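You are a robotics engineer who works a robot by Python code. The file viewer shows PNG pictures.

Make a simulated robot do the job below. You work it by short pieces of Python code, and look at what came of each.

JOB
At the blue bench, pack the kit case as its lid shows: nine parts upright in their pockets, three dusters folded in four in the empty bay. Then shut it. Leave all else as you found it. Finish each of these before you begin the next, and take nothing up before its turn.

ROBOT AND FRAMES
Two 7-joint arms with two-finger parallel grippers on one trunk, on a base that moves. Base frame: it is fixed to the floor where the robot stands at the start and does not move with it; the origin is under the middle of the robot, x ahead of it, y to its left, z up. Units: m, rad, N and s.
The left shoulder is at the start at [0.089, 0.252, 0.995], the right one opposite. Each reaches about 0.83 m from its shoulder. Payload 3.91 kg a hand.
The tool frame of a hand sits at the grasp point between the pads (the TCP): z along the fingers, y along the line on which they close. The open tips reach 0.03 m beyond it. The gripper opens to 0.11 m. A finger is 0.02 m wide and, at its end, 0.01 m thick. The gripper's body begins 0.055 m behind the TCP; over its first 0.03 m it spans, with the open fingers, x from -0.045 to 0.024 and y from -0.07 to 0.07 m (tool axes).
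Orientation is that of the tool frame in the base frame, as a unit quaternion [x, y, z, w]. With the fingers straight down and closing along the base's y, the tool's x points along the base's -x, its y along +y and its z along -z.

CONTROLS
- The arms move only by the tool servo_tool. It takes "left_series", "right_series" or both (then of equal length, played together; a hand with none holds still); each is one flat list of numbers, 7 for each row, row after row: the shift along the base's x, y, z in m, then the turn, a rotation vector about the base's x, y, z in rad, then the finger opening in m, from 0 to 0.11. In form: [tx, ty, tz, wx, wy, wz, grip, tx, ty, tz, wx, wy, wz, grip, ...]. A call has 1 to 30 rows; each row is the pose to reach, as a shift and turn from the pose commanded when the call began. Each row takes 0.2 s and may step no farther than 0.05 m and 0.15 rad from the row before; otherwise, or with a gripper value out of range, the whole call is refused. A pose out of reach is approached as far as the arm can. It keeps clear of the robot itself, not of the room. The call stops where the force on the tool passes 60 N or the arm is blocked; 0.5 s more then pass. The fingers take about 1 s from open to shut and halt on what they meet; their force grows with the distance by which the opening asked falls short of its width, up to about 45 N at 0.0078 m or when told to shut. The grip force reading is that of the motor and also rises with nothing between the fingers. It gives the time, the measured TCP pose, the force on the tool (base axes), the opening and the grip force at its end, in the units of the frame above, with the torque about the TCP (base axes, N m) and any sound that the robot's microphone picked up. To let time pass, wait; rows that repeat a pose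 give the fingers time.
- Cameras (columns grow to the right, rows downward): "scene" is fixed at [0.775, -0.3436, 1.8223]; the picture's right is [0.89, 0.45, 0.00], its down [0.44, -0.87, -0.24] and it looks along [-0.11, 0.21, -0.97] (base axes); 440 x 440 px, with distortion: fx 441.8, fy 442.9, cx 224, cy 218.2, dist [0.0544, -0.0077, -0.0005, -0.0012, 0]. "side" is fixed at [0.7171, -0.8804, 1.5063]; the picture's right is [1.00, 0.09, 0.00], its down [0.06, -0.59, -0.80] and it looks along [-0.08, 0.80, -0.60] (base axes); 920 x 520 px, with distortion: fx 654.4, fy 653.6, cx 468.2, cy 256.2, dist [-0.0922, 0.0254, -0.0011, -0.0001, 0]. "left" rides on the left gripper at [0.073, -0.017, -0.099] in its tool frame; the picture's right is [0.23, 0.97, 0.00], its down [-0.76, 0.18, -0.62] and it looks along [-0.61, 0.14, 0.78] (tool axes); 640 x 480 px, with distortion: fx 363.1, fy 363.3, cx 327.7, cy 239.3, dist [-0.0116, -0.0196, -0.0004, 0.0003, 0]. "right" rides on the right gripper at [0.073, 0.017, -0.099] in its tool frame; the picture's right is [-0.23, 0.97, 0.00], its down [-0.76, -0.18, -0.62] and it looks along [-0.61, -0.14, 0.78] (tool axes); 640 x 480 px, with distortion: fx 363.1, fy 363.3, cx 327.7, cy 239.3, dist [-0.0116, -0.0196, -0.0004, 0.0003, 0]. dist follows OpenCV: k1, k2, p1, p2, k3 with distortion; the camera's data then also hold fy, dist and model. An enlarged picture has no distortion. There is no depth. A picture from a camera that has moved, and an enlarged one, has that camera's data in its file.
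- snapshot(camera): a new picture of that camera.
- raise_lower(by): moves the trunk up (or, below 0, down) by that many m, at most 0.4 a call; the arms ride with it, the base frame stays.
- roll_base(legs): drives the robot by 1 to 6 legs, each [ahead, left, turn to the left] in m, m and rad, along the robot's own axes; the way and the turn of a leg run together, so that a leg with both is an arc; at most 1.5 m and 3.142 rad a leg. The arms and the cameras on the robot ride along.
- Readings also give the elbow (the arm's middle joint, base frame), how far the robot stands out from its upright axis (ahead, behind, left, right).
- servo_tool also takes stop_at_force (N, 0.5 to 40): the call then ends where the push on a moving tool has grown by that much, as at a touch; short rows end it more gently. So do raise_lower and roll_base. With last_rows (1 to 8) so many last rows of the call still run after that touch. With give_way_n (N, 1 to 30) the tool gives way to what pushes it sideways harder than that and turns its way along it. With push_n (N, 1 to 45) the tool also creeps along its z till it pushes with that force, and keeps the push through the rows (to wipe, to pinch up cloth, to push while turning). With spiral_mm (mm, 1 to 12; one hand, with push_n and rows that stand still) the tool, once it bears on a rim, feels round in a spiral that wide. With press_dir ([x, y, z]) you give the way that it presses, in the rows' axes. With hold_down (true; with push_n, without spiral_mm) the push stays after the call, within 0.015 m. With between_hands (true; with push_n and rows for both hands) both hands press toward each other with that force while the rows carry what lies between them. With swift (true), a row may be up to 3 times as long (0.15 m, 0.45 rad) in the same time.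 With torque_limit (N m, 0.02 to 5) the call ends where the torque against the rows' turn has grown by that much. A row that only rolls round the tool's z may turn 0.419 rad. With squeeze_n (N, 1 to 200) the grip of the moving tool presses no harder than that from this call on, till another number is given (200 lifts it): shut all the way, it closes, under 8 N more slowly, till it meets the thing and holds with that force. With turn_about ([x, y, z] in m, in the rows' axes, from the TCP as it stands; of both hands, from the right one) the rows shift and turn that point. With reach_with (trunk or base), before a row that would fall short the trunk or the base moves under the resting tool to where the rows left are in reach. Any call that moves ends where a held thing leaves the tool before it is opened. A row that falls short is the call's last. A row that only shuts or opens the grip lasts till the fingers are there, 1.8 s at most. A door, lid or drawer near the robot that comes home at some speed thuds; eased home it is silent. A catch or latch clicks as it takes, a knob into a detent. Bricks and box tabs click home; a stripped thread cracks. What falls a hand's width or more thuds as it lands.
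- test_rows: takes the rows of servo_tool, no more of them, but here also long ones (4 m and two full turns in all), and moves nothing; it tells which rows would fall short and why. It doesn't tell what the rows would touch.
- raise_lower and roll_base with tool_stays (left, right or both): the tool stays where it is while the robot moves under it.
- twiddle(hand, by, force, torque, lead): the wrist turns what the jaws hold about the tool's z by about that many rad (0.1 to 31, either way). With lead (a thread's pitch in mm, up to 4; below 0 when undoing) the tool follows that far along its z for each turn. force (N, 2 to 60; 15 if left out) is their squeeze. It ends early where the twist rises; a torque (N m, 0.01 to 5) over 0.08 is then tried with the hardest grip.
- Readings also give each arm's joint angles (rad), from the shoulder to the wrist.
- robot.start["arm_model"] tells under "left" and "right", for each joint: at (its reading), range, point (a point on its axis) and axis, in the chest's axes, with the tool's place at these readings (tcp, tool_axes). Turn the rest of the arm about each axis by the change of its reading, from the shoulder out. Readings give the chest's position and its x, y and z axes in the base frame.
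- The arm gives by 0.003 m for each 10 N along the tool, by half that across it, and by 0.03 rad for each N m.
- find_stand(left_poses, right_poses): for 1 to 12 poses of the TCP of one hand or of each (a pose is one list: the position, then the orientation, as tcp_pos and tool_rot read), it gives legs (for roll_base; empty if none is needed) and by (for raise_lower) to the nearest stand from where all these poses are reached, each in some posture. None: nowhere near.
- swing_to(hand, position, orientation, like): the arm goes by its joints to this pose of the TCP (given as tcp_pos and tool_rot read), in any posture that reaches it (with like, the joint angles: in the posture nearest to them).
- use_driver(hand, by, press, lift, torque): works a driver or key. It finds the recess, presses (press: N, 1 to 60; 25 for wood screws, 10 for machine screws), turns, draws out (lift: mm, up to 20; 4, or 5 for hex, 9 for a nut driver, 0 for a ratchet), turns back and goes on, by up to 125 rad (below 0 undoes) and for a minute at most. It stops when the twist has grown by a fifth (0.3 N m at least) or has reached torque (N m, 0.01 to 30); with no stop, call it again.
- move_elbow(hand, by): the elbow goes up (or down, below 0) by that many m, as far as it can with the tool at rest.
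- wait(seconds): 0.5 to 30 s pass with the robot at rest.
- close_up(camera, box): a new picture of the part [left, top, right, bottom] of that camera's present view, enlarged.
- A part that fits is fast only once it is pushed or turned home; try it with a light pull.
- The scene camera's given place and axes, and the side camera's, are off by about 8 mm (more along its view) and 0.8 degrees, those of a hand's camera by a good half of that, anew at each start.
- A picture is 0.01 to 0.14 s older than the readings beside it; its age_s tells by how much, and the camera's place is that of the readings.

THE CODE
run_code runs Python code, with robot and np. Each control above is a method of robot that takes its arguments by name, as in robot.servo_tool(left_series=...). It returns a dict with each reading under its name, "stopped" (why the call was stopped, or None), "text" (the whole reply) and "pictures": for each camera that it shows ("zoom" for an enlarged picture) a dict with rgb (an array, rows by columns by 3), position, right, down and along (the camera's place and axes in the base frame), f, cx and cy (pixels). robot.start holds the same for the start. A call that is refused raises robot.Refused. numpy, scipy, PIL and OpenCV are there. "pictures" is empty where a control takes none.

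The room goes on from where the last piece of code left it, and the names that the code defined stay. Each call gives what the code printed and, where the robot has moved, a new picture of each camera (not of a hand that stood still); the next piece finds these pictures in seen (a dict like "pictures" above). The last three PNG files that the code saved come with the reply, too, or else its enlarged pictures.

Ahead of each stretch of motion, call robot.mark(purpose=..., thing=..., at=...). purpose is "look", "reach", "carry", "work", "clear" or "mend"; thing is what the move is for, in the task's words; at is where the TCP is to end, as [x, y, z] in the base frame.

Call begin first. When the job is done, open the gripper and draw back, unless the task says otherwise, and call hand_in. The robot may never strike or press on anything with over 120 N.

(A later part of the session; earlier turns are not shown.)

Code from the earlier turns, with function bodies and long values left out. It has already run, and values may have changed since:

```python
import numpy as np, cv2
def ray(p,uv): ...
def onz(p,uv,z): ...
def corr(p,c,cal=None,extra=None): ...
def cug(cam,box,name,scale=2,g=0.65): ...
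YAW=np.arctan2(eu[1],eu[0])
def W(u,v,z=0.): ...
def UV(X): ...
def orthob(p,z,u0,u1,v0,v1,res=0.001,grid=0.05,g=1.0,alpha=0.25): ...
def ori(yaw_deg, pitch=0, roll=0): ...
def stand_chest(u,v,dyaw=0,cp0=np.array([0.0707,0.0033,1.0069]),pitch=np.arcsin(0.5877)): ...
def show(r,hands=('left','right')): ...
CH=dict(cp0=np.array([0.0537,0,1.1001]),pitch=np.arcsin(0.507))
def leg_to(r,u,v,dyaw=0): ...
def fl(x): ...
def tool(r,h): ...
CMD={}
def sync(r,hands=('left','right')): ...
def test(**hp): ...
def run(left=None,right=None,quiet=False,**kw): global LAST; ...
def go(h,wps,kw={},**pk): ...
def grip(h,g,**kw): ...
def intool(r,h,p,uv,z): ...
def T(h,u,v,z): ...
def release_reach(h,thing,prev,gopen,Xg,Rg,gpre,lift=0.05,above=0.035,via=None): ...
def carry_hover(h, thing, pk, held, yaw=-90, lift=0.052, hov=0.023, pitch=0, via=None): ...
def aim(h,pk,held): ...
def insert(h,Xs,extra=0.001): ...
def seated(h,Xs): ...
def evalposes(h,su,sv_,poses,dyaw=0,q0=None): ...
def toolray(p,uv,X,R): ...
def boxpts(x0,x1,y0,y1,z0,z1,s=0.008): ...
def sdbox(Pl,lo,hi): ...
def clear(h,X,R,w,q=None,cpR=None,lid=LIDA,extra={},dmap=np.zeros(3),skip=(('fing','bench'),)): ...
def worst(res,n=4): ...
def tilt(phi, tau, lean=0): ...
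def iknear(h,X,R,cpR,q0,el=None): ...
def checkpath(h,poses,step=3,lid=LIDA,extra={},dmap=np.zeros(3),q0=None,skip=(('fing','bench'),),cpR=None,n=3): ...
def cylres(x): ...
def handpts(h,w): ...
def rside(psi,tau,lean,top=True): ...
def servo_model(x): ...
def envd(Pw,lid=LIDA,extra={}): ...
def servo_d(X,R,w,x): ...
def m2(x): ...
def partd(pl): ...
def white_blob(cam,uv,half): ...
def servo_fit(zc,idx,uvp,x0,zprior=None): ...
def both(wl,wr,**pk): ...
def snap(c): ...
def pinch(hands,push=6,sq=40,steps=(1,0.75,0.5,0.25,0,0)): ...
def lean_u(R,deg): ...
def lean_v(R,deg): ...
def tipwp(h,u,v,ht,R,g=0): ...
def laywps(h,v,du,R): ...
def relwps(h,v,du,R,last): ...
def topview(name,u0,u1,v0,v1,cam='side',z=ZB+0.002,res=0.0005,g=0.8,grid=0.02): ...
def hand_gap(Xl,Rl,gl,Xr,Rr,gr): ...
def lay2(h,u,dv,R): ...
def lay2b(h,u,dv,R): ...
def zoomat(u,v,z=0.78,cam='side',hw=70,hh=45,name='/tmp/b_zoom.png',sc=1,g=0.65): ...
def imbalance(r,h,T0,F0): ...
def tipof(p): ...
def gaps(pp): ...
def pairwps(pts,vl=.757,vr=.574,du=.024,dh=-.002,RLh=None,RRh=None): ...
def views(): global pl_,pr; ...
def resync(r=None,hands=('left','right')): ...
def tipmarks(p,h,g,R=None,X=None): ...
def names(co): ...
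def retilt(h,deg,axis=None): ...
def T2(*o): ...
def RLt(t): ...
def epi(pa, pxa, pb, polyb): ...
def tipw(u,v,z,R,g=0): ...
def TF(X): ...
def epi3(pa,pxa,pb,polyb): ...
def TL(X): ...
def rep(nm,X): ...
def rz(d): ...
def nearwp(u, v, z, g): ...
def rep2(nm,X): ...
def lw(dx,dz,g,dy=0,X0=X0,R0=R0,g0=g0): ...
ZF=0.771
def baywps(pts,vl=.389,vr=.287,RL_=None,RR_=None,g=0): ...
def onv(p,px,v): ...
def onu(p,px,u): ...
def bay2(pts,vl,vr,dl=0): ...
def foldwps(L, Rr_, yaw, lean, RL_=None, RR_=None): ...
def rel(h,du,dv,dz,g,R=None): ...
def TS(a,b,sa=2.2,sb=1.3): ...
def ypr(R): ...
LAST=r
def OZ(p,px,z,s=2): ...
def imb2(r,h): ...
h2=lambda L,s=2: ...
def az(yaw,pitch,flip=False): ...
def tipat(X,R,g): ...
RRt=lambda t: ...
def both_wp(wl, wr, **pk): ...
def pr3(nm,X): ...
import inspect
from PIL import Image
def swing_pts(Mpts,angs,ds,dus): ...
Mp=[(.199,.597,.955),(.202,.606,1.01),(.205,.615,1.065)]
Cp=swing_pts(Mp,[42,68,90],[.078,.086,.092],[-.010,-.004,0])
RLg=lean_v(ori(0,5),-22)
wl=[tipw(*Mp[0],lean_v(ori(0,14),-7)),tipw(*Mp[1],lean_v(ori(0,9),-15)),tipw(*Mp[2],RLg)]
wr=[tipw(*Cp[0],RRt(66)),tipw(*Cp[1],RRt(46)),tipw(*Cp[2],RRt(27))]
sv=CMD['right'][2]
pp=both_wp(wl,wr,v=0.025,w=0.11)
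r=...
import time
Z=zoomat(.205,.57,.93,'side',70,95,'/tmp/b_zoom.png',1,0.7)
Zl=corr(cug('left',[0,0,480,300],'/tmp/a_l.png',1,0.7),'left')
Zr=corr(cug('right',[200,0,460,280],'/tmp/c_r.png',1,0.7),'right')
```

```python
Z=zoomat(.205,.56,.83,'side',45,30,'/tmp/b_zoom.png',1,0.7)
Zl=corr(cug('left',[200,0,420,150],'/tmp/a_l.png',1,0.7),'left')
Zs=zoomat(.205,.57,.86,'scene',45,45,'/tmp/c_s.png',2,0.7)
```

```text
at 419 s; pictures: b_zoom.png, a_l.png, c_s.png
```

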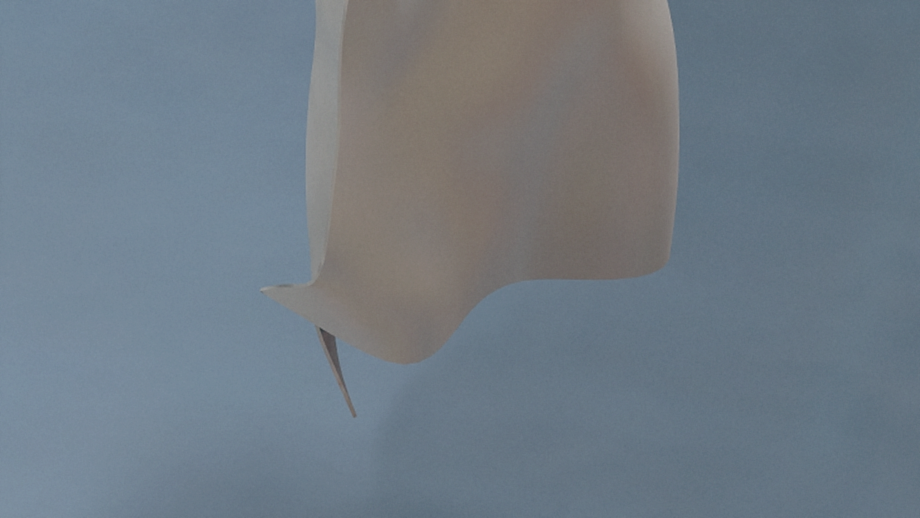

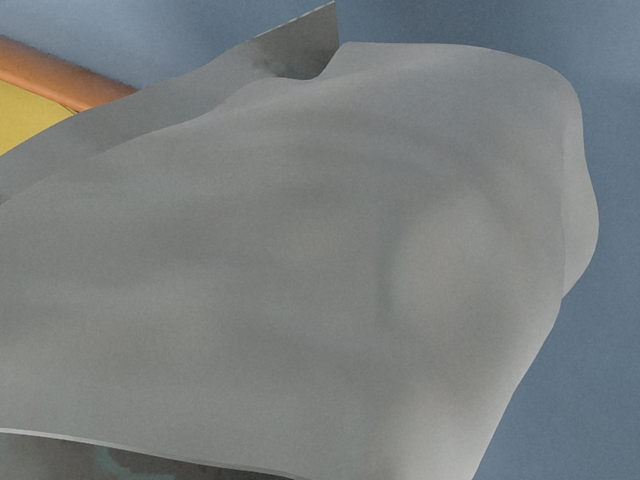

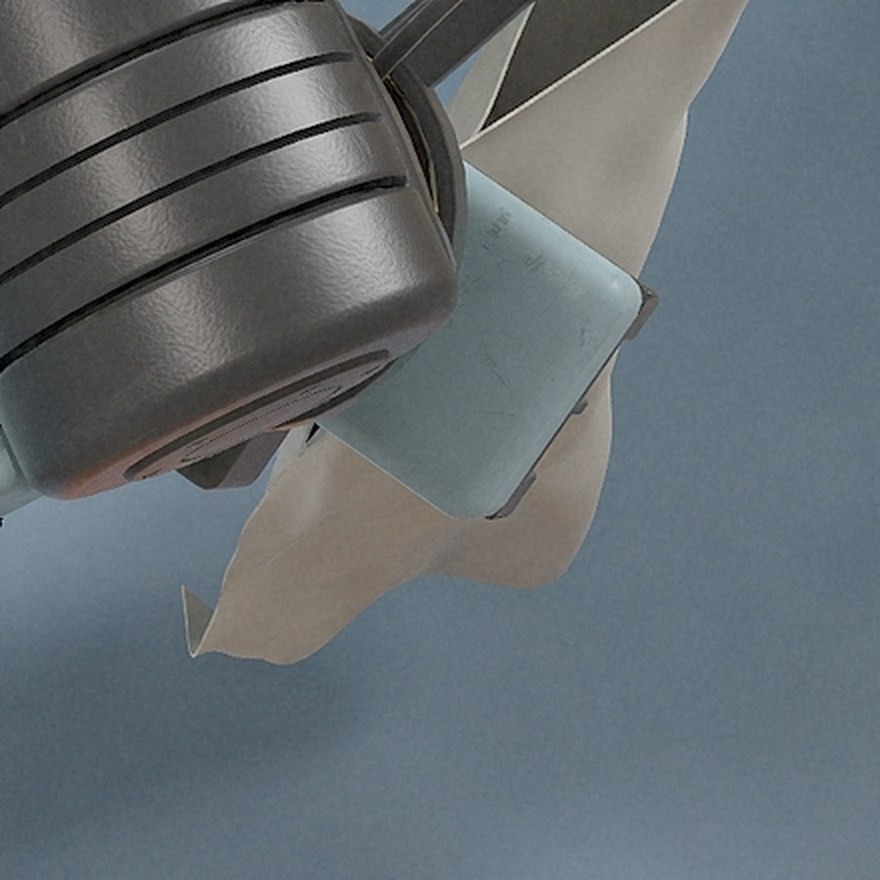

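```python
print('A corner',T2((Z,(261,290)),(Zl,(334,1)),(Zs,(183/2,586/2))))
print('A corner side-scene',T2((Z,(261,290)),(Zs,(183/2,586/2))))
print('A corner side-left',T2((Z,(261,290)),(Zl,(334,1))))
print('B corner',T2((Z,(355,417)),(Zl,(343,42))))
print('B corner2',T2((Z,(355,417)),(Zs,(192/2,657/2))))
print('A edge bulge',T2((Z,(410,363)),(Zs,(292/2,663/2))))
print('spine far',T2((Z,(667,268)),(Zs,(555/2,582/2))))
print('spine near',T2((Z,(520,281)),(Zs,(435/2,574/2))))
for px in [(570,85),(598,225),(480,48),(400,43)]:
    o,d=ray(Zl,px); 
    for z in (0.82,):
        print(px,np.round(UV(o+d*(z-o[2])/d[2])*1000))
```

```text
A corner (array([178., 505., 856.]), [0.0006, 0.0009, 0.0008])
A corner side-scene (array([178., 504., 857.]), [0.0001, 0.0001])
A corner side-left (array([178., 505., 856.]), [0.0006, 0.0006])
B corner (array([195., 501., 832.]), [0.0025, 0.0025])
B corner2 (array([192., 498., 835.]), [0.0056, 0.0056])
A edge bulge (array([207., 509., 842.]), [0.0008, 0.0008])
spine far (array([245., 568., 830.]), [0.0003, 0.0003])
spine near (array([220., 550., 834.]), [0.0009, 0.0009])
(570, 85) [184. 570. 820.]
(598, 225) [218. 592. 820.]
(480, 48) [183. 540. 820.]
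(400, 43) [190. 514. 820.]
at 419 s; pictures: none, as the robot has not moved
```

```python
RRg=RRt(27)
def bayg(pts,vl=.402,vr=.313,dl=0.004):
    return [tipw(u,vl,ZF+h+dl,RLg) for u,h in pts],[tipw(u,vr,ZF+h-dl,RRg) for u,h in pts]
pts=[(.198,.28),(.200,.236),(.30,.212),(.375,.177),(.415,.140),(.43,.14)]
wl,wr=bayg(pts)
fl_,fr_=foldwps([(.353,.402,.868),(.265,.402,.81)],[(.353,.313,.868),(.265,.313,.81)],[0,0],[8,20],RLg,RRg)
for st in [(-.20,.44),(-.24,.48),(-.26,.50)]:
    print('stand',st); cpR=stand_chest(*st,0,**CH)
    checkpath('left',wl+fl_,1,cpR=cpR,n=2); checkpath('right',wr+fr_,1,cpR=cpR,n=2)
```

```text
stand (-0.2, 0.44)
0 [ 196.  412. 1079.] e0.000 m0.48 el [0.17 0.79 1.21] [('elbow-shelf', 125), ('upper-shelf', 130)]
1 [ 198.  412. 1035.] e0.000 m0.50 el [0.17 0.79 1.19] [('elbow-shelf', 116), ('upper-shelf', 121)]
2 [ 298.  412. 1011.] e0.000 m0.64 el [0.19 0.78 1.16] [('elbow-shelf', 114), ('upper-shelf', 119)]
3 [373. 412. 976.] e0.000 m0.66 el [0.2  0.75 1.13] [('body-lid', 104), ('fing-lid', 111)]
4 [413. 412. 939.] e0.000 m0.59 el [0.2  0.72 1.11] [('body-lid', 56), ('fing-lid', 64)]
5 [428. 412. 939.] e0.000 m0.55 el [0.2  0.71 1.11] [('body-lid', 42), ('fing-lid', 51)]
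6 [347. 412. 892.] e0.000 m0.72 el [0.2  0.77 1.11] [('fing-case', 62), ('fing-lid', 110)]
7 [255. 412. 832.] e0.000 m0.47 el [0.19 0.78 1.09] [('fing-case', 4), ('body-case', 70)]
0 [ 198.  301. 1070.] e0.000 m0.37 el [ 0.11 -0.05  1.11] [('fing-case', 242), ('upper-bench', 276)]
1 [ 200.  301. 1026.] e0.000 m0.32 el [ 0.1  -0.06  1.08] [('fing-case', 198), ('body-case', 256)]
2 [ 300.  301. 1002.] e0.000 m0.52 el [ 0.13 -0.02  1.07] [('body-lid', 164), ('fing-case', 175)]
3 [375. 301. 967.] e0.000 m0.53 el [0.15 0.01 1.06] [('body-lid', 84), ('fing-lid', 125)]
4 [415. 301. 930.] e0.000 m0.56 el [0.17 0.04 1.05] [('body-lid', 40), ('cam-lid', 76)]
5 [430. 301. 930.] e0.000 m0.55 el [0.17 0.05 1.05] [('body-lid', 25), ('cam-lid', 64)]
6 [350. 301. 891.] e0.000 m0.76 el [ 0.13 -0.02  1.02] [('fing-case', 84), ('fing-lid', 111)]
7 [257. 301. 832.] e0.000 m0.31 el [ 0.07 -0.06  1.  ] [('fing-case', 5), ('body-case', 55)]
stand (-0.24, 0.48)
0 [ 196.  412. 1079.] e0.000 m0.50 el [0.14 0.79 1.21] [('elbow-shelf', 150), ('upper-shelf', 155)]
1 [ 198.  412. 1035.] e0.000 m0.56 el [0.15 0.79 1.19] [('elbow-shelf', 142), ('upper-shelf', 147)]
2 [ 298.  412. 1011.] e0.000 m0.59 el [0.16 0.76 1.16] [('elbow-shelf', 145), ('upper-shelf', 150)]
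3 [373. 412. 976.] e0.000 m0.46 el [0.16 0.72 1.13] [('body-lid', 104), ('fing-lid', 111)]
4 [413. 412. 939.] e0.000 m0.34 el [0.16 0.68 1.11] [('body-lid', 56), ('fing-lid', 64)]
5 [428. 412. 939.] e0.000 m0.26 el [0.16 0.66 1.1 ] [('body-lid', 42), ('fing-lid', 51)]
6 [347. 412. 892.] e0.000 m0.56 el [0.16 0.75 1.1 ] [('fing-case', 62), ('fing-lid', 110)]
7 [255. 412. 832.] e0.000 m0.61 el [0.16 0.77 1.1 ] [('fing-case', 4), ('body-case', 70)]
0 [ 198.  301. 1070.] e0.000 m0.42 el [ 0.05 -0.02  1.1 ] [('fing-case', 242), ('elbow-bench', 273)]
1 [ 200.  301. 1026.] e0.000 m0.46 el [ 0.05 -0.03  1.08] [('fing-case', 198), ('elbow-bench', 254)]
2 [ 300.  301. 1002.] e0.000 m0.46 el [0.09 0.01 1.07] [('body-lid', 164), ('fing-case', 175)]
3 [375. 301. 967.] e0.000 m0.47 el [0.12 0.06 1.06] [('body-lid', 84), ('fing-lid', 125)]
4 [415. 301. 930.] e0.000 m0.50 el [0.13 0.09 1.05] [('body-lid', 40), ('cam-lid', 76)]
5 [430. 301. 930.] e0.000 m0.49 el [0.14 0.11 1.06] [('body-lid', 25), ('cam-lid', 64)]
6 [350. 301. 891.] e0.000 m0.72 el [0.09 0.02 1.02] [('fing-case', 84), ('fing-lid', 111)]
7 [257. 301. 832.] e0.000 m0.45 el [ 0.02 -0.03  1.  ] [('fing-case', 5), ('body-case', 55)]
stand (-0.26, 0.5)
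0 [ 196.  412. 1079.] e0.000 m0.51 el [0.12 0.78 1.21] [('elbow-shelf', 165), ('upper-shelf', 170)]
1 [ 198.  412. 1035.] e0.000 m0.57 el [0.13 0.79 1.19] [('elbow-shelf', 157), ('upper-shelf', 162)]
2 [ 298.  412. 1011.] e0.000 m0.50 el [0.14 0.75 1.16] [('elbow-shelf', 165), ('upper-shelf', 170)]
3 [373. 412. 976.] e0.000 m0.34 el [0.14 0.7  1.13] [('body-lid', 104), ('fing-lid', 111)]
4 [413. 412. 939.] e0.001 m0.06 el [0.11 0.61 1.1 ] [('body-lid', 56), ('fing-lid', 64)]
5 [428. 412. 939.] e0.017 m0.00 el [0.11 0.59 1.1 ] [('body-lid', 42), ('fing-lid', 51)]
6 [347. 412. 892.] e0.062 m0.00 el [0.11 0.59 1.11] [('fing-case', 62), ('fing-lid', 110)]
7 [255. 412. 832.] e0.120 m0.00 el [0.1  0.59 1.04] [('fing-case', 4), ('body-case', 70)]
0 [ 198.  301. 1070.] e0.000 m0.39 el [ 0.03 -0.    1.1 ] [('fing-case', 242), ('elbow-bench', 271)]
1 [ 200.  301. 1026.] e0.000 m0.46 el [ 0.02 -0.01  1.08] [('fing-case', 198), ('elbow-bench', 252)]
2 [ 300.  301. 1002.] e0.000 m0.43 el [0.07 0.04 1.07] [('body-lid', 164), ('fing-case', 175)]
3 [375. 301. 967.] e0.000 m0.44 el [0.1  0.09 1.07] [('body-lid', 84), ('fing-lid', 125)]
4 [415. 301. 930.] e0.000 m0.47 el [0.12 0.13 1.06] [('body-lid', 40), ('cam-lid', 76)]
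5 [430. 301. 930.] e0.000 m0.45 el [0.13 0.15 1.07] [('body-lid', 25), ('cam-lid', 64)]
6 [350. 301. 891.] e0.000 m0.70 el [0.07 0.05 1.02] [('fing-case', 84), ('fing-lid', 111)]
7 [257. 301. 832.] e0.000 m0.53 el [-0.01 -0.02  1.  ] [('fing-case', 5), ('body-case', 55)]
at 419 s; pictures: none, as the robot has not moved
```

```python
robot.mark(purpose='carry',thing='grey duster to the bay',at=fl(W(.2,.30,1.07)))
r=run(right=[list(rel('right',0,.003,0,0))],squeeze_n=40)
leg=leg_to(LAST,-.245,.485); print(leg)
r=robot.roll_base(legs=[leg]); sync(r); LAST=r; show(r,['left','right']); print(np.round(UV(np.array(list(r['robot x, y, heading'][:2])+[0])),3), r['robot x, y, heading'][2]-YAW)
for h in CMD: print(h,np.round(UV(tipof(CMD[h]))*1000),CMD[h][2])
```

```text
t=419.9 stopped=None
  right uvz [ 204.5  513.6 1088.4] ypr [-90.1 -27.1   0. ] w 0.0021 gf 45.3 F [-1.1, 4.3, -0.5] q [ 2.1   0.89 -1.06  1.84 -1.17  1.66 -0.52] el [0.03 0.22 1.11]
   > right joints allow a turn about the tool's z of: [3.665, -2.443]
[0.024250117292846308, -0.23436046382091272, 0.007098603259719866]
t=422.9 stopped=None
  left uvz [ 226.4  395.5 1089.4] ypr [  2.3   4.9 -22.5] w 0.0018 gf 45.2 F [-0.6, -4.6, 1.1] q [ 2.45  0.17 -1.48  1.56 -1.26  1.31 -1.68] el [0.14 0.76 1.21]
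  right uvz [ 229.   285.6 1088.4] ypr [-89.7 -27.1   0.1] w 0.0021 gf 45.3 F [-0.4, 4.3, -0.5] q [ 2.1   0.89 -1.06  1.84 -1.17  1.66 -0.52] el [ 0.06 -0.01  1.11]
[-0.242  0.483  0.   ] -0.0010986032597198603
left [ 229.  386. 1065.] 0.0
right [ 229.  298. 1065.] 0
at 423 s; pictures: scene, right, left, side
```

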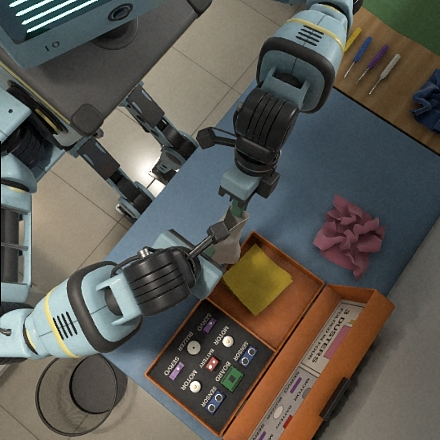

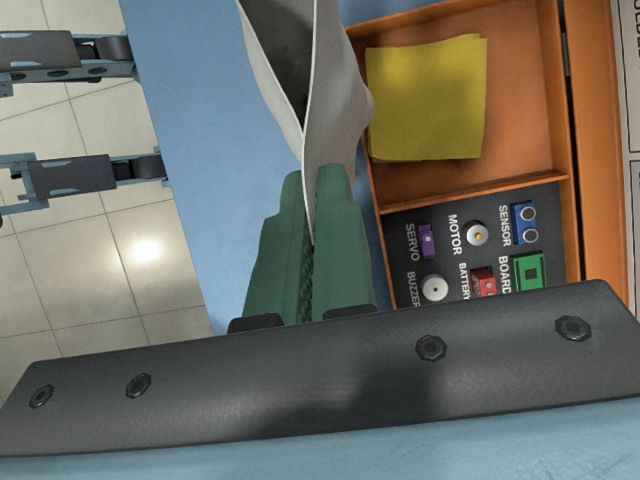

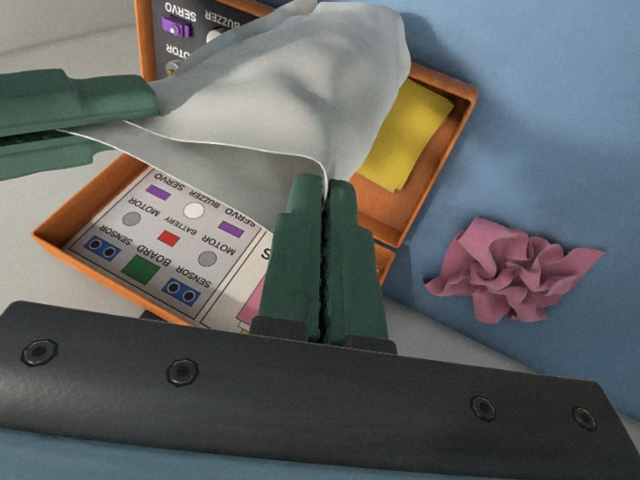

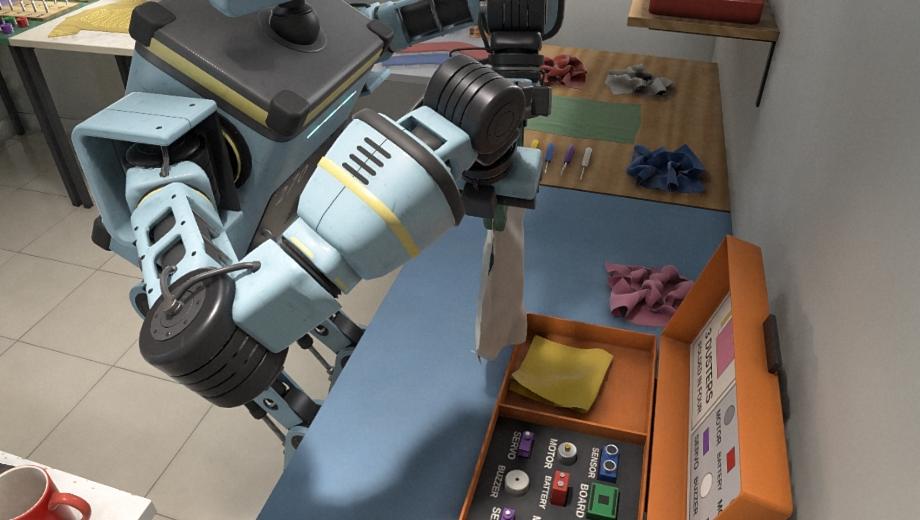

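```python
wl,wr=bayg([(.198,.272),(.203,.234),(.30,.212),(.375,.177),(.413,.140)],.402,.315,0.004)
pp=both(wl,wr,v=0.022)
print(len(pp['left']),gaps(pp)[::4]); t=test(**pp); print(t); assert 'every row' in t
robot.mark(purpose='carry',thing='grey duster into the bay',at=fl(pp['right'][-1][0]))
r=run(**pp)
time.sleep(1.5)
Z=zoomat(.32,.34,.82,'side',80,60,'/tmp/b_zoom.png',1,0.7)
Zs=zoomat(.32,.34,.80,'scene',55,55,'/tmp/c_s.png',2,0.7)
```

```text
16 [(51, 88), (47, 87), (47, 87), (47, 87)]
every row is in reach
t=427.4 stopped=None
  left uvz [410.3 410.2 939.7] ypr [  1.9   4.5 -22.5] w 0.0018 gf 45.1 F [-0.7, -4.2, 0.4] q [ 2.13 -0.08 -1.56  0.71 -1.34  1.26 -2.36] el [0.16 0.68 1.1 ]
  right uvz [412.5 303.  930.9] ypr [-90.  -27.2  -0.1] w 0.0021 gf 44.9 F [-0.6, 4.0, 0.1] q [ 1.94  0.5  -1.22  1.03 -1.42  1.51 -1.06] el [0.13 0.1  1.06]
   > left joints allow a turn about the tool's z of: [0.524, -5.411] | right joints allow a turn about the tool's z of: [4.014, -1.92]
at 428 s; pictures: scene, right, left, side, b_zoom.png, c_s.png
```

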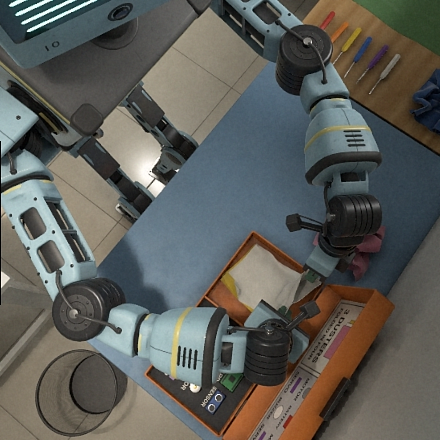

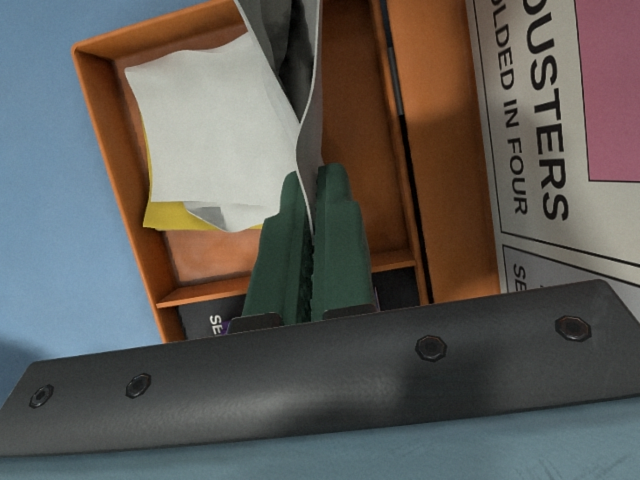

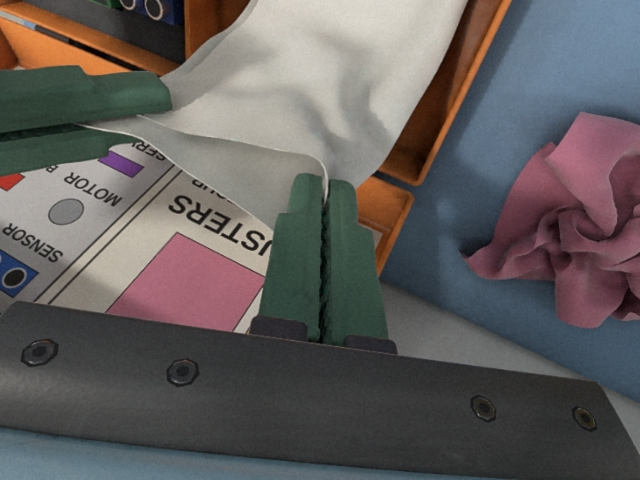

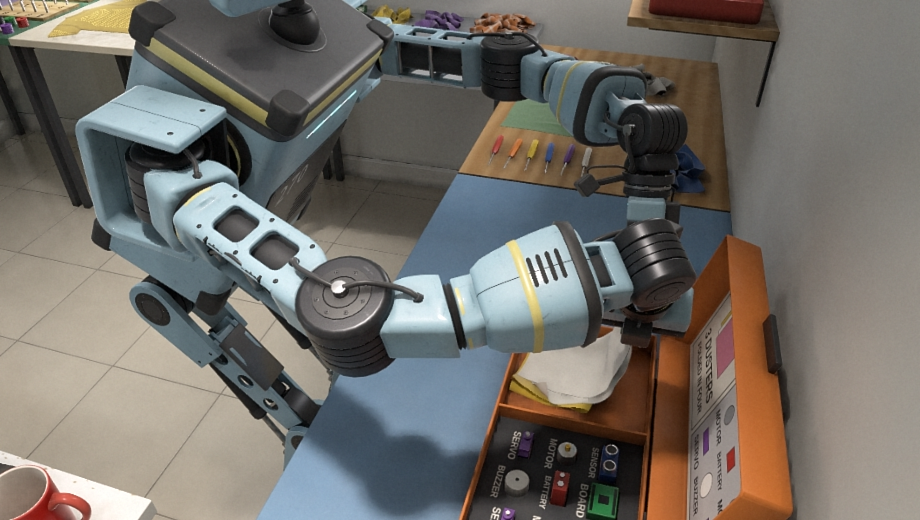

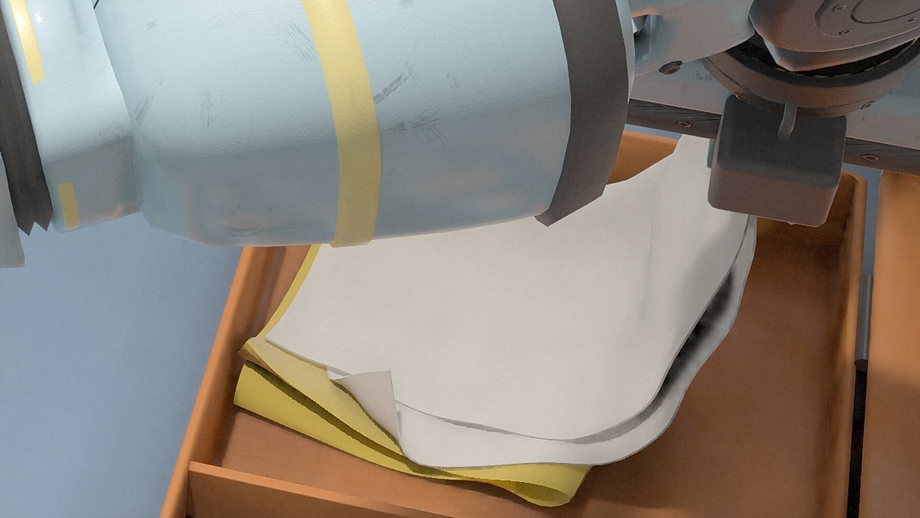

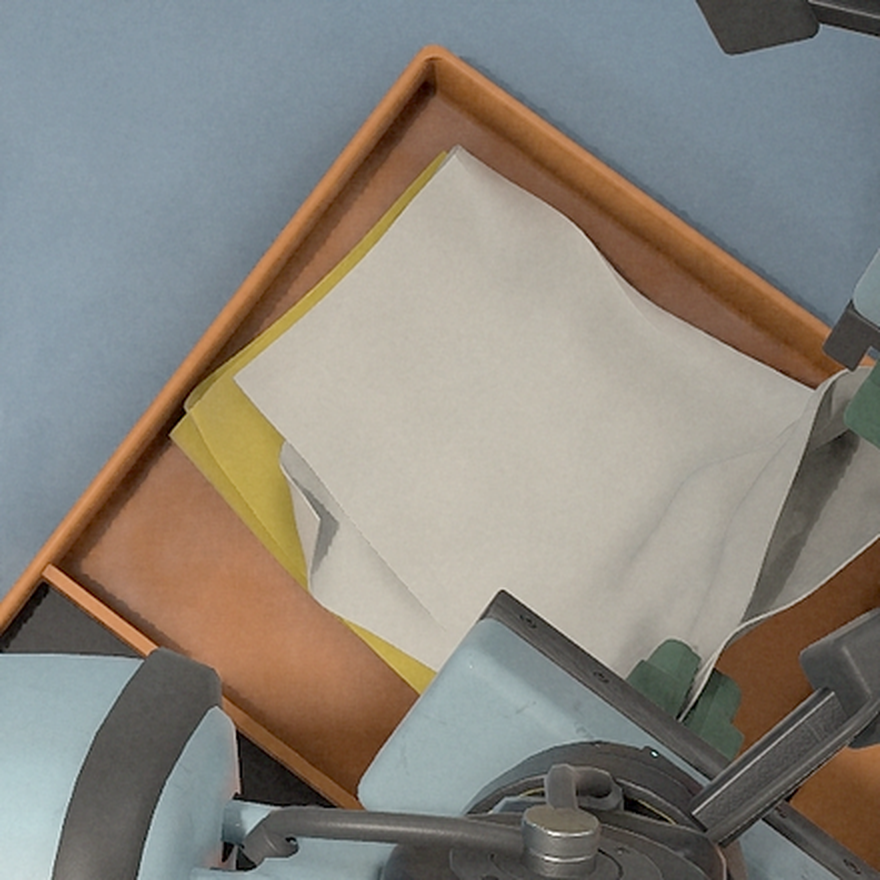

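```python
Zr=corr(cug('right',[100,30,330,260],'/tmp/a_r.png',1,0.8),'right')
print('B corner',T2((Z,(266,339)),(Zs,(234/2,378/2))))
print('A corner',T2((Z,(391,371)),(Zs,(322/2,519/2))))
print('A base1',T2((Z,(332,379)),(Zs,(281/2,462/2))))
print('A base2',T2((Z,(404,455)),(Zs,(311/2,594/2))))
print('Y top',T2((Z,(238,351)),(Zs,(185/2,407/2))))
print('Y low',T2((Z,(234,402)),(Zs,(170/2,435/2))))
print('spine', onz(Zs,(457/2,146/2),0.785), np.round(UV(onz(Zs,(457/2,146/2),0.785))*1000) if len(onz(Zs,(457/2,146/2),0.785))==3 else '')
im=orthob(Zs,0.788,.23,.47,.22,.45,res=0.0004,grid=0.02,g=1.0,alpha=0.2); Image.fromarray(im).save('/tmp/b_o.png')
```

```text
B corner (array([260., 320., 782.]), [0.0, 0.0])
A corner (array([306., 301., 800.]), [0.0001, 0.0001])
A base1 (array([286., 309., 782.]), [0.0003, 0.0003])
A base2 (array([315., 284., 781.]), [0.0006, 0.0006])
Y top (array([254., 304., 792.]), [0.0005, 0.0005])
Y low (array([254., 296., 775.]), [0.0001, 0.0001])
spine [ 0.7491 -0.1209  0.785 ] [271. 417. 785.]
at 428 s; pictures: a_r.png, b_o.png
```

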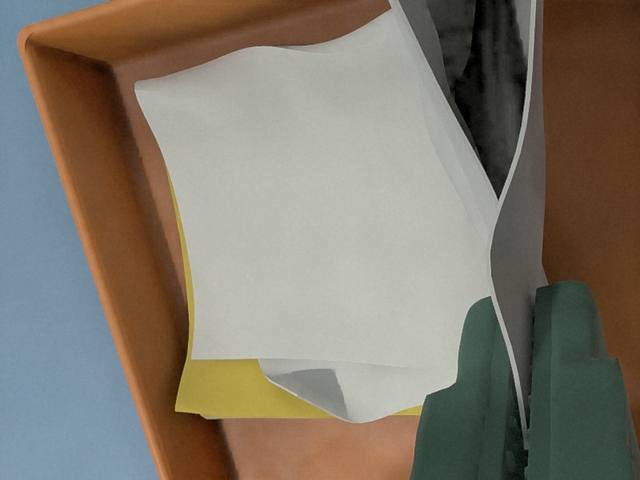

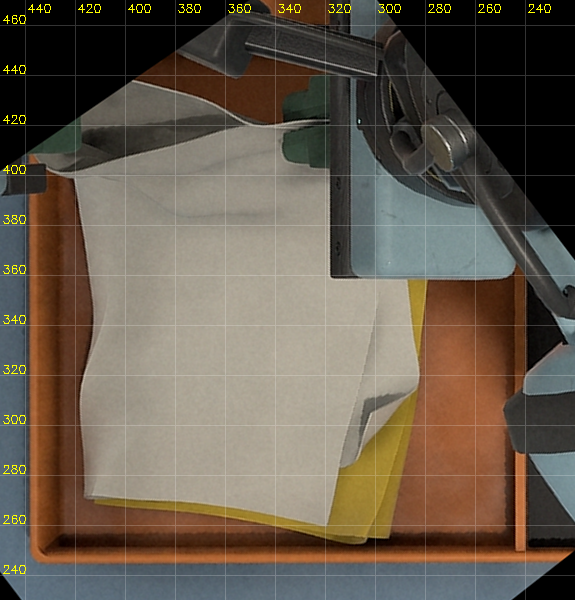

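```python
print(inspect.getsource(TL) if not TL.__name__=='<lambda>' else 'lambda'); 
Xl,Rl=tool(LAST,'left'); Xr,Rr=tool(LAST,'right')
Zl=corr(cug('left',[20,40,380,310],'/tmp/a_l.png',2,0.8),'left')
Zs2=zoomat(.413,.385,.92,'scene',28,28,'/tmp/c_s.png',2,0.7)
Zr2=corr(cug('right',[200,0,400,260],'/tmp/b_r.png',1,0.7),'right')
```

```text
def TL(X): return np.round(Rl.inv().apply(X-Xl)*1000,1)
at 428 s; pictures: a_l.png, c_s.png, b_r.png
```

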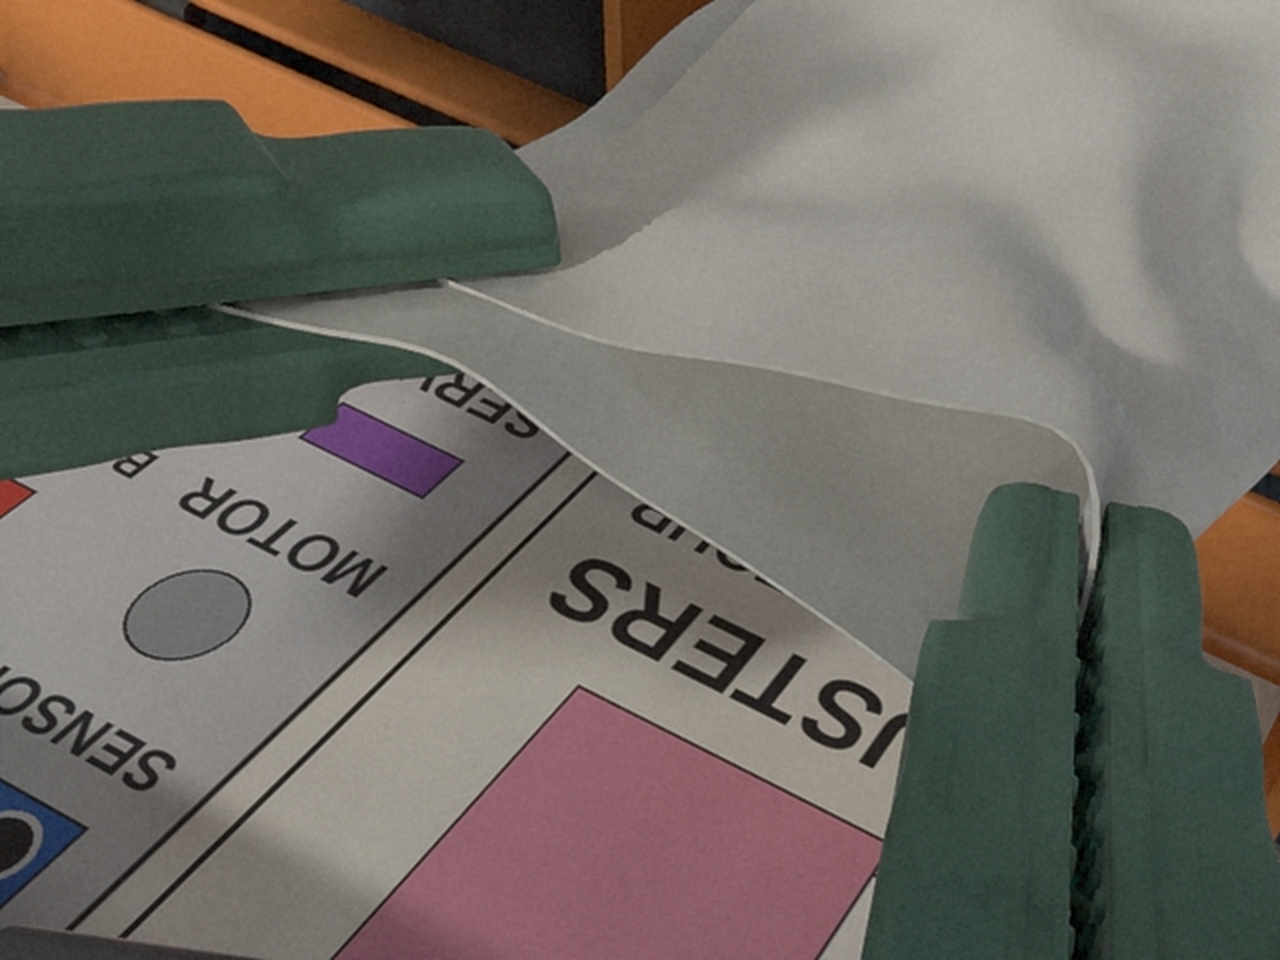

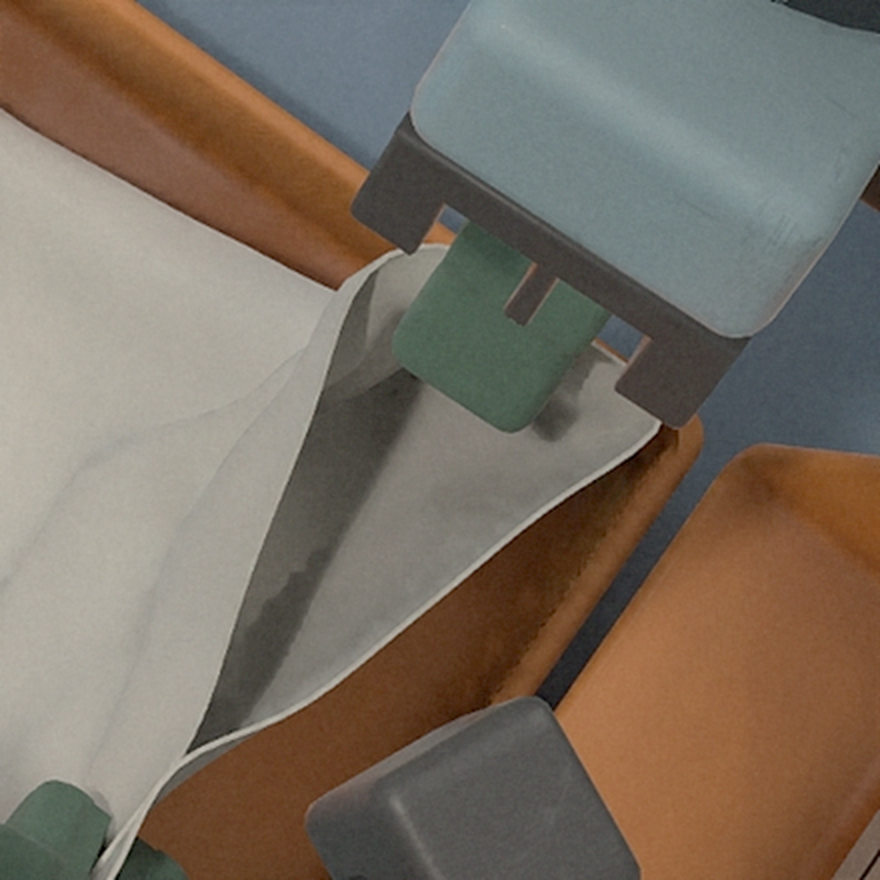

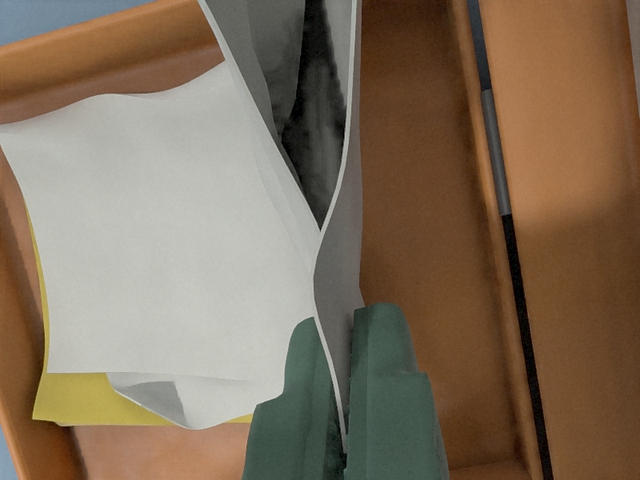

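```python
def onplane(p,px,X,R):
    o,d=ray(p,px); n=R.apply([0,1,0]); t=((X-o)@n)/(d@n); return np.round(R.inv().apply(o+t*d-X)*1000,1)
for px in h2([(214,305),(330,328),(443,282),(520,315),(556,265)]): print('R-plane',px,onplane(Zl,px,Xr,Rr))
# top edges in 3D from left cam + scene cam
nearS=h2([(445,244),(400,252),(345,287),(325,385),(280,490),(238,610),(205,715),(190,750)])
farS=h2([(660,428),(640,450),(520,530),(400,632),(300,705),(200,755),(165,785),(110,860)])
for px in h2([(1088,600),(1095,500),(1075,445),(1030,420),(900,392),(750,365),(620,348),(520,315)]):
    try:
        X=epi3(Zl,px,Zs2,nearS); print('near',px,TL(X),np.round(UV(X)*1000))
    except Exception as e: print(e)
for px in h2([(912,682),(800,603),(680,527),(570,452),(450,362),(330,328)]):
    X=epi3(Zl,px,Zs2,farS); print('far',px,TL(X),np.round(UV(X)*1000))
for px in h2([(445,244),(660,428),(595,343),(628,362)]): print('scene on L plane',px,onplane(Zs2,px,Xl,Rl))
```

```text
R-plane (107.0, 152.5) [ 0.3 -0.  -7.6]
R-plane (165.0, 164.0) [ 8.1 -0.   1.9]
R-plane (221.5, 141.0) [ 0.6  0.  16.9]
R-plane (260.0, 157.5) [10.4 -0.  22.5]
R-plane (278.0, 132.5) [-0.6  0.  31.5]
near (544.0, 300.0) [11.7 -2.7  5.9] [399. 405. 934.]
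near (547.5, 250.0) [15.8 -1.8 15. ] [396. 402. 925.]
near (537.5, 222.5) [18.8 -4.6 19.9] [393. 398. 922.]
near (515.0, 210.0) [20.6 -9.5 19.7] [392. 393. 924.]
near (450.0, 196.0) [ 14.8 -23.3  31.8] [398. 376. 918.]
near (375.0, 182.5) [ 10.9 -40.6  38.5] [403. 358. 919.]
near (310.0, 174.0) [  6.2 -56.9  45.2] [408. 340. 919.]
near (260.0, 157.5) [  6.3 -67.   44.1] [408. 331. 924.]
far (456.0, 341.0) [-17.4 -16.5  22.6] [430. 387. 927.]
far (400.0, 301.5) [-12.3 -31.   27.2] [425. 372. 927.]
far (340.0, 263.5) [ -7.7 -46.1  31.4] [421. 356. 929.]
far (285.0, 226.0) [ -2.6 -59.4  34.6] [416. 342. 931.]
far (225.0, 181.0) [  4.1 -73.2  37.6] [410. 328. 933.]
far (165.0, 164.0) [  5.3 -85.5  37.4] [408. 317. 937.]
scene on L plane (222.5, 122.0) [13.  -0.  12.7]
scene on L plane (330.0, 214.0) [-22.7  -0.   20.7]
scene on L plane (297.5, 171.5) [-9.8 -0.  12.7]
scene on L plane (314.0, 181.0) [-14.5  -0.   12.2]
at 428 s; pictures: none, as the robot has not moved
```

```python
wl,wr=bayg([(.365,.195),(.295,.262)],.402,.316,0.002)
Mq=[(.215,.425,1.078),(.17,.45,1.092)]
wl+= [tipw(*Mq[0],lean_v(ori(0,3),-14)),tipw(*Mq[1],ori(0,0))]
wr+= [tipw(.215,.425-.078*np.sin(np.radians(62)),1.078-.078*np.cos(np.radians(62)),RRt(48)),tipw(.172,.45-.021,1.092-.062,RRt(84))]
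pp=both_wp(wl,wr,v=0.028,w=0.11)
print(len(pp['left']),gaps(pp)); t=test(**pp); print(t)
checkpath('right',pp['right'],3,n=2); checkpath('left',pp['left'],3,n=2)
```

```text
17 [(47, 87), (47, 86), (47, 86), (47, 86), (47, 86), (47, 85), (49, 84), (52, 81), (56, 79), (60, 77), (57, 74), (54, 70), (52, 67), (50, 65), (51, 64), (52, 65), (53, 65)]
every row is in reach
0 [402. 303. 944.] e0.000 m0.49 el [0.13 0.09 1.06] [('body-lid', 53), ('cam-lid', 95)]
3 [ 348.  304. 1004.] e0.000 m0.43 el [0.11 0.05 1.08] [('body-lid', 119), ('fing-lid', 152)]
6 [ 288.  308. 1052.] e0.000 m0.42 el [0.08 0.02 1.09] [('body-lid', 191), ('fing-lid', 216)]
9 [ 223.  335. 1058.] e0.000 m0.56 el [ 0.04 -0.02  1.06] [('fing-case', 229), ('elbow-bench', 233)]
12 [ 195.  366. 1047.] e0.000 m0.41 el [ 0.02 -0.03  1.02] [('elbow-bench', 196), ('upper-bench', 201)]
15 [ 175.  398. 1035.] e0.000 m0.33 el [-0.   -0.03  0.97] [('elbow-bench', 147), ('upper-bench', 152)]
16 [ 172.  403. 1033.] e0.000 m0.33 el [-0.   -0.02  0.96] [('elbow-bench', 138), ('upper-bench', 143)]
0 [399. 412. 952.] e0.000 m0.37 el [0.16 0.69 1.11] [('body-lid', 72), ('fing-lid', 80)]
3 [ 346.  412. 1009.] e0.000 m0.49 el [0.16 0.74 1.15] [('body-lid', 140), ('fing-lid', 146)]
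6 [ 286.  414. 1062.] e0.000 m0.56 el [0.15 0.76 1.18] [('elbow-shelf', 153), ('upper-shelf', 158)]
9 [ 222.  430. 1099.] e0.000 m0.49 el [0.14 0.77 1.22] [('elbow-shelf', 161), ('upper-shelf', 166)]
12 [ 193.  440. 1111.] e0.000 m0.42 el [0.13 0.76 1.24] [('elbow-shelf', 175), ('upper-shelf', 180)]
15 [ 173.  449. 1117.] e0.000 m0.32 el [0.12 0.75 1.25] [('elbow-shelf', 189), ('upper-shelf', 194)]
16 [ 170.  450. 1118.] e0.000 m0.31 el [0.12 0.75 1.25] [('elbow-shelf', 190), ('upper-shelf', 195)]
at 428 s; pictures: scene, side
```

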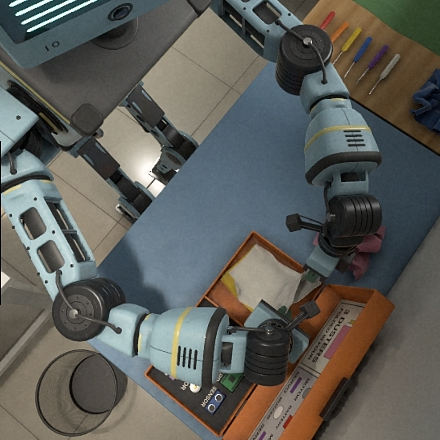

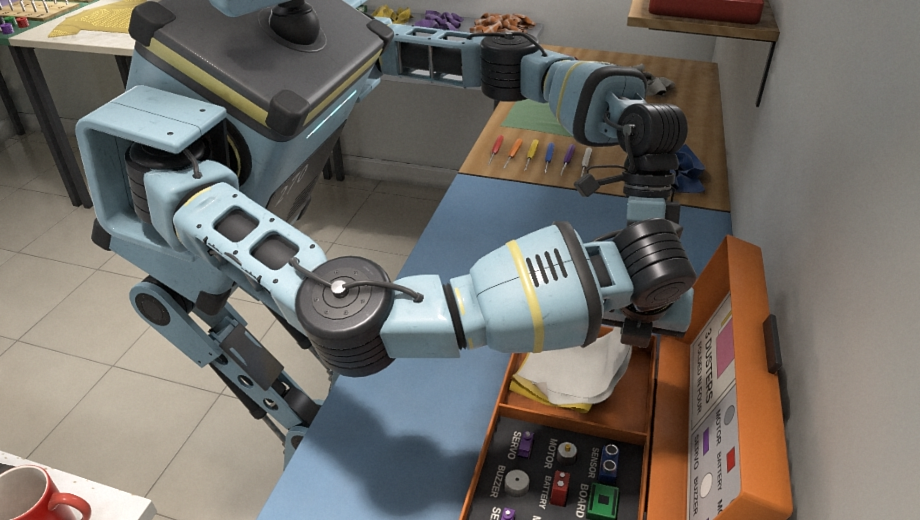

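```python
robot.mark(purpose='mend',thing='skewed first fold of the grey duster',at=fl(pp['right'][-1][0]))
r=run(**pp)
time.sleep(2)
Z=zoomat(.19,.45,.92,'side',90,90,'/tmp/b_zoom.png',1,0.7)
Zs=zoomat(.17,.45,1.0,'scene',45,45,'/tmp/c_s.png',2,0.7)
```

```text
t=431.5 stopped=None
  left uvz [ 170.5  449.6 1118.1] ypr [ 0.2 -0.3 -0. ] w 0.0018 gf 44.9 F [0.0, -0.2, -0.4] q [ 2.6   0.13 -1.5   1.57 -1.07  1.7  -1.65] el [0.12 0.75 1.26]
  right uvz [ 172.3  401.4 1032.5] ypr [-89.4 -84.    0.9] w 0.0021 gf 45.2 F [-0.4, -0.1, -0.3] q [ 1.35  0.95 -0.81  2.19 -0.91  0.68 -0.88] el [-0.   -0.02  0.96]
   > left joints allow a turn about the tool's z of: [1.396, -4.887] | right joints allow a turn about the tool's z of: [5.411, -2.443]
at 433 s; pictures: scene, right, left, side, b_zoom.png, c_s.png
```

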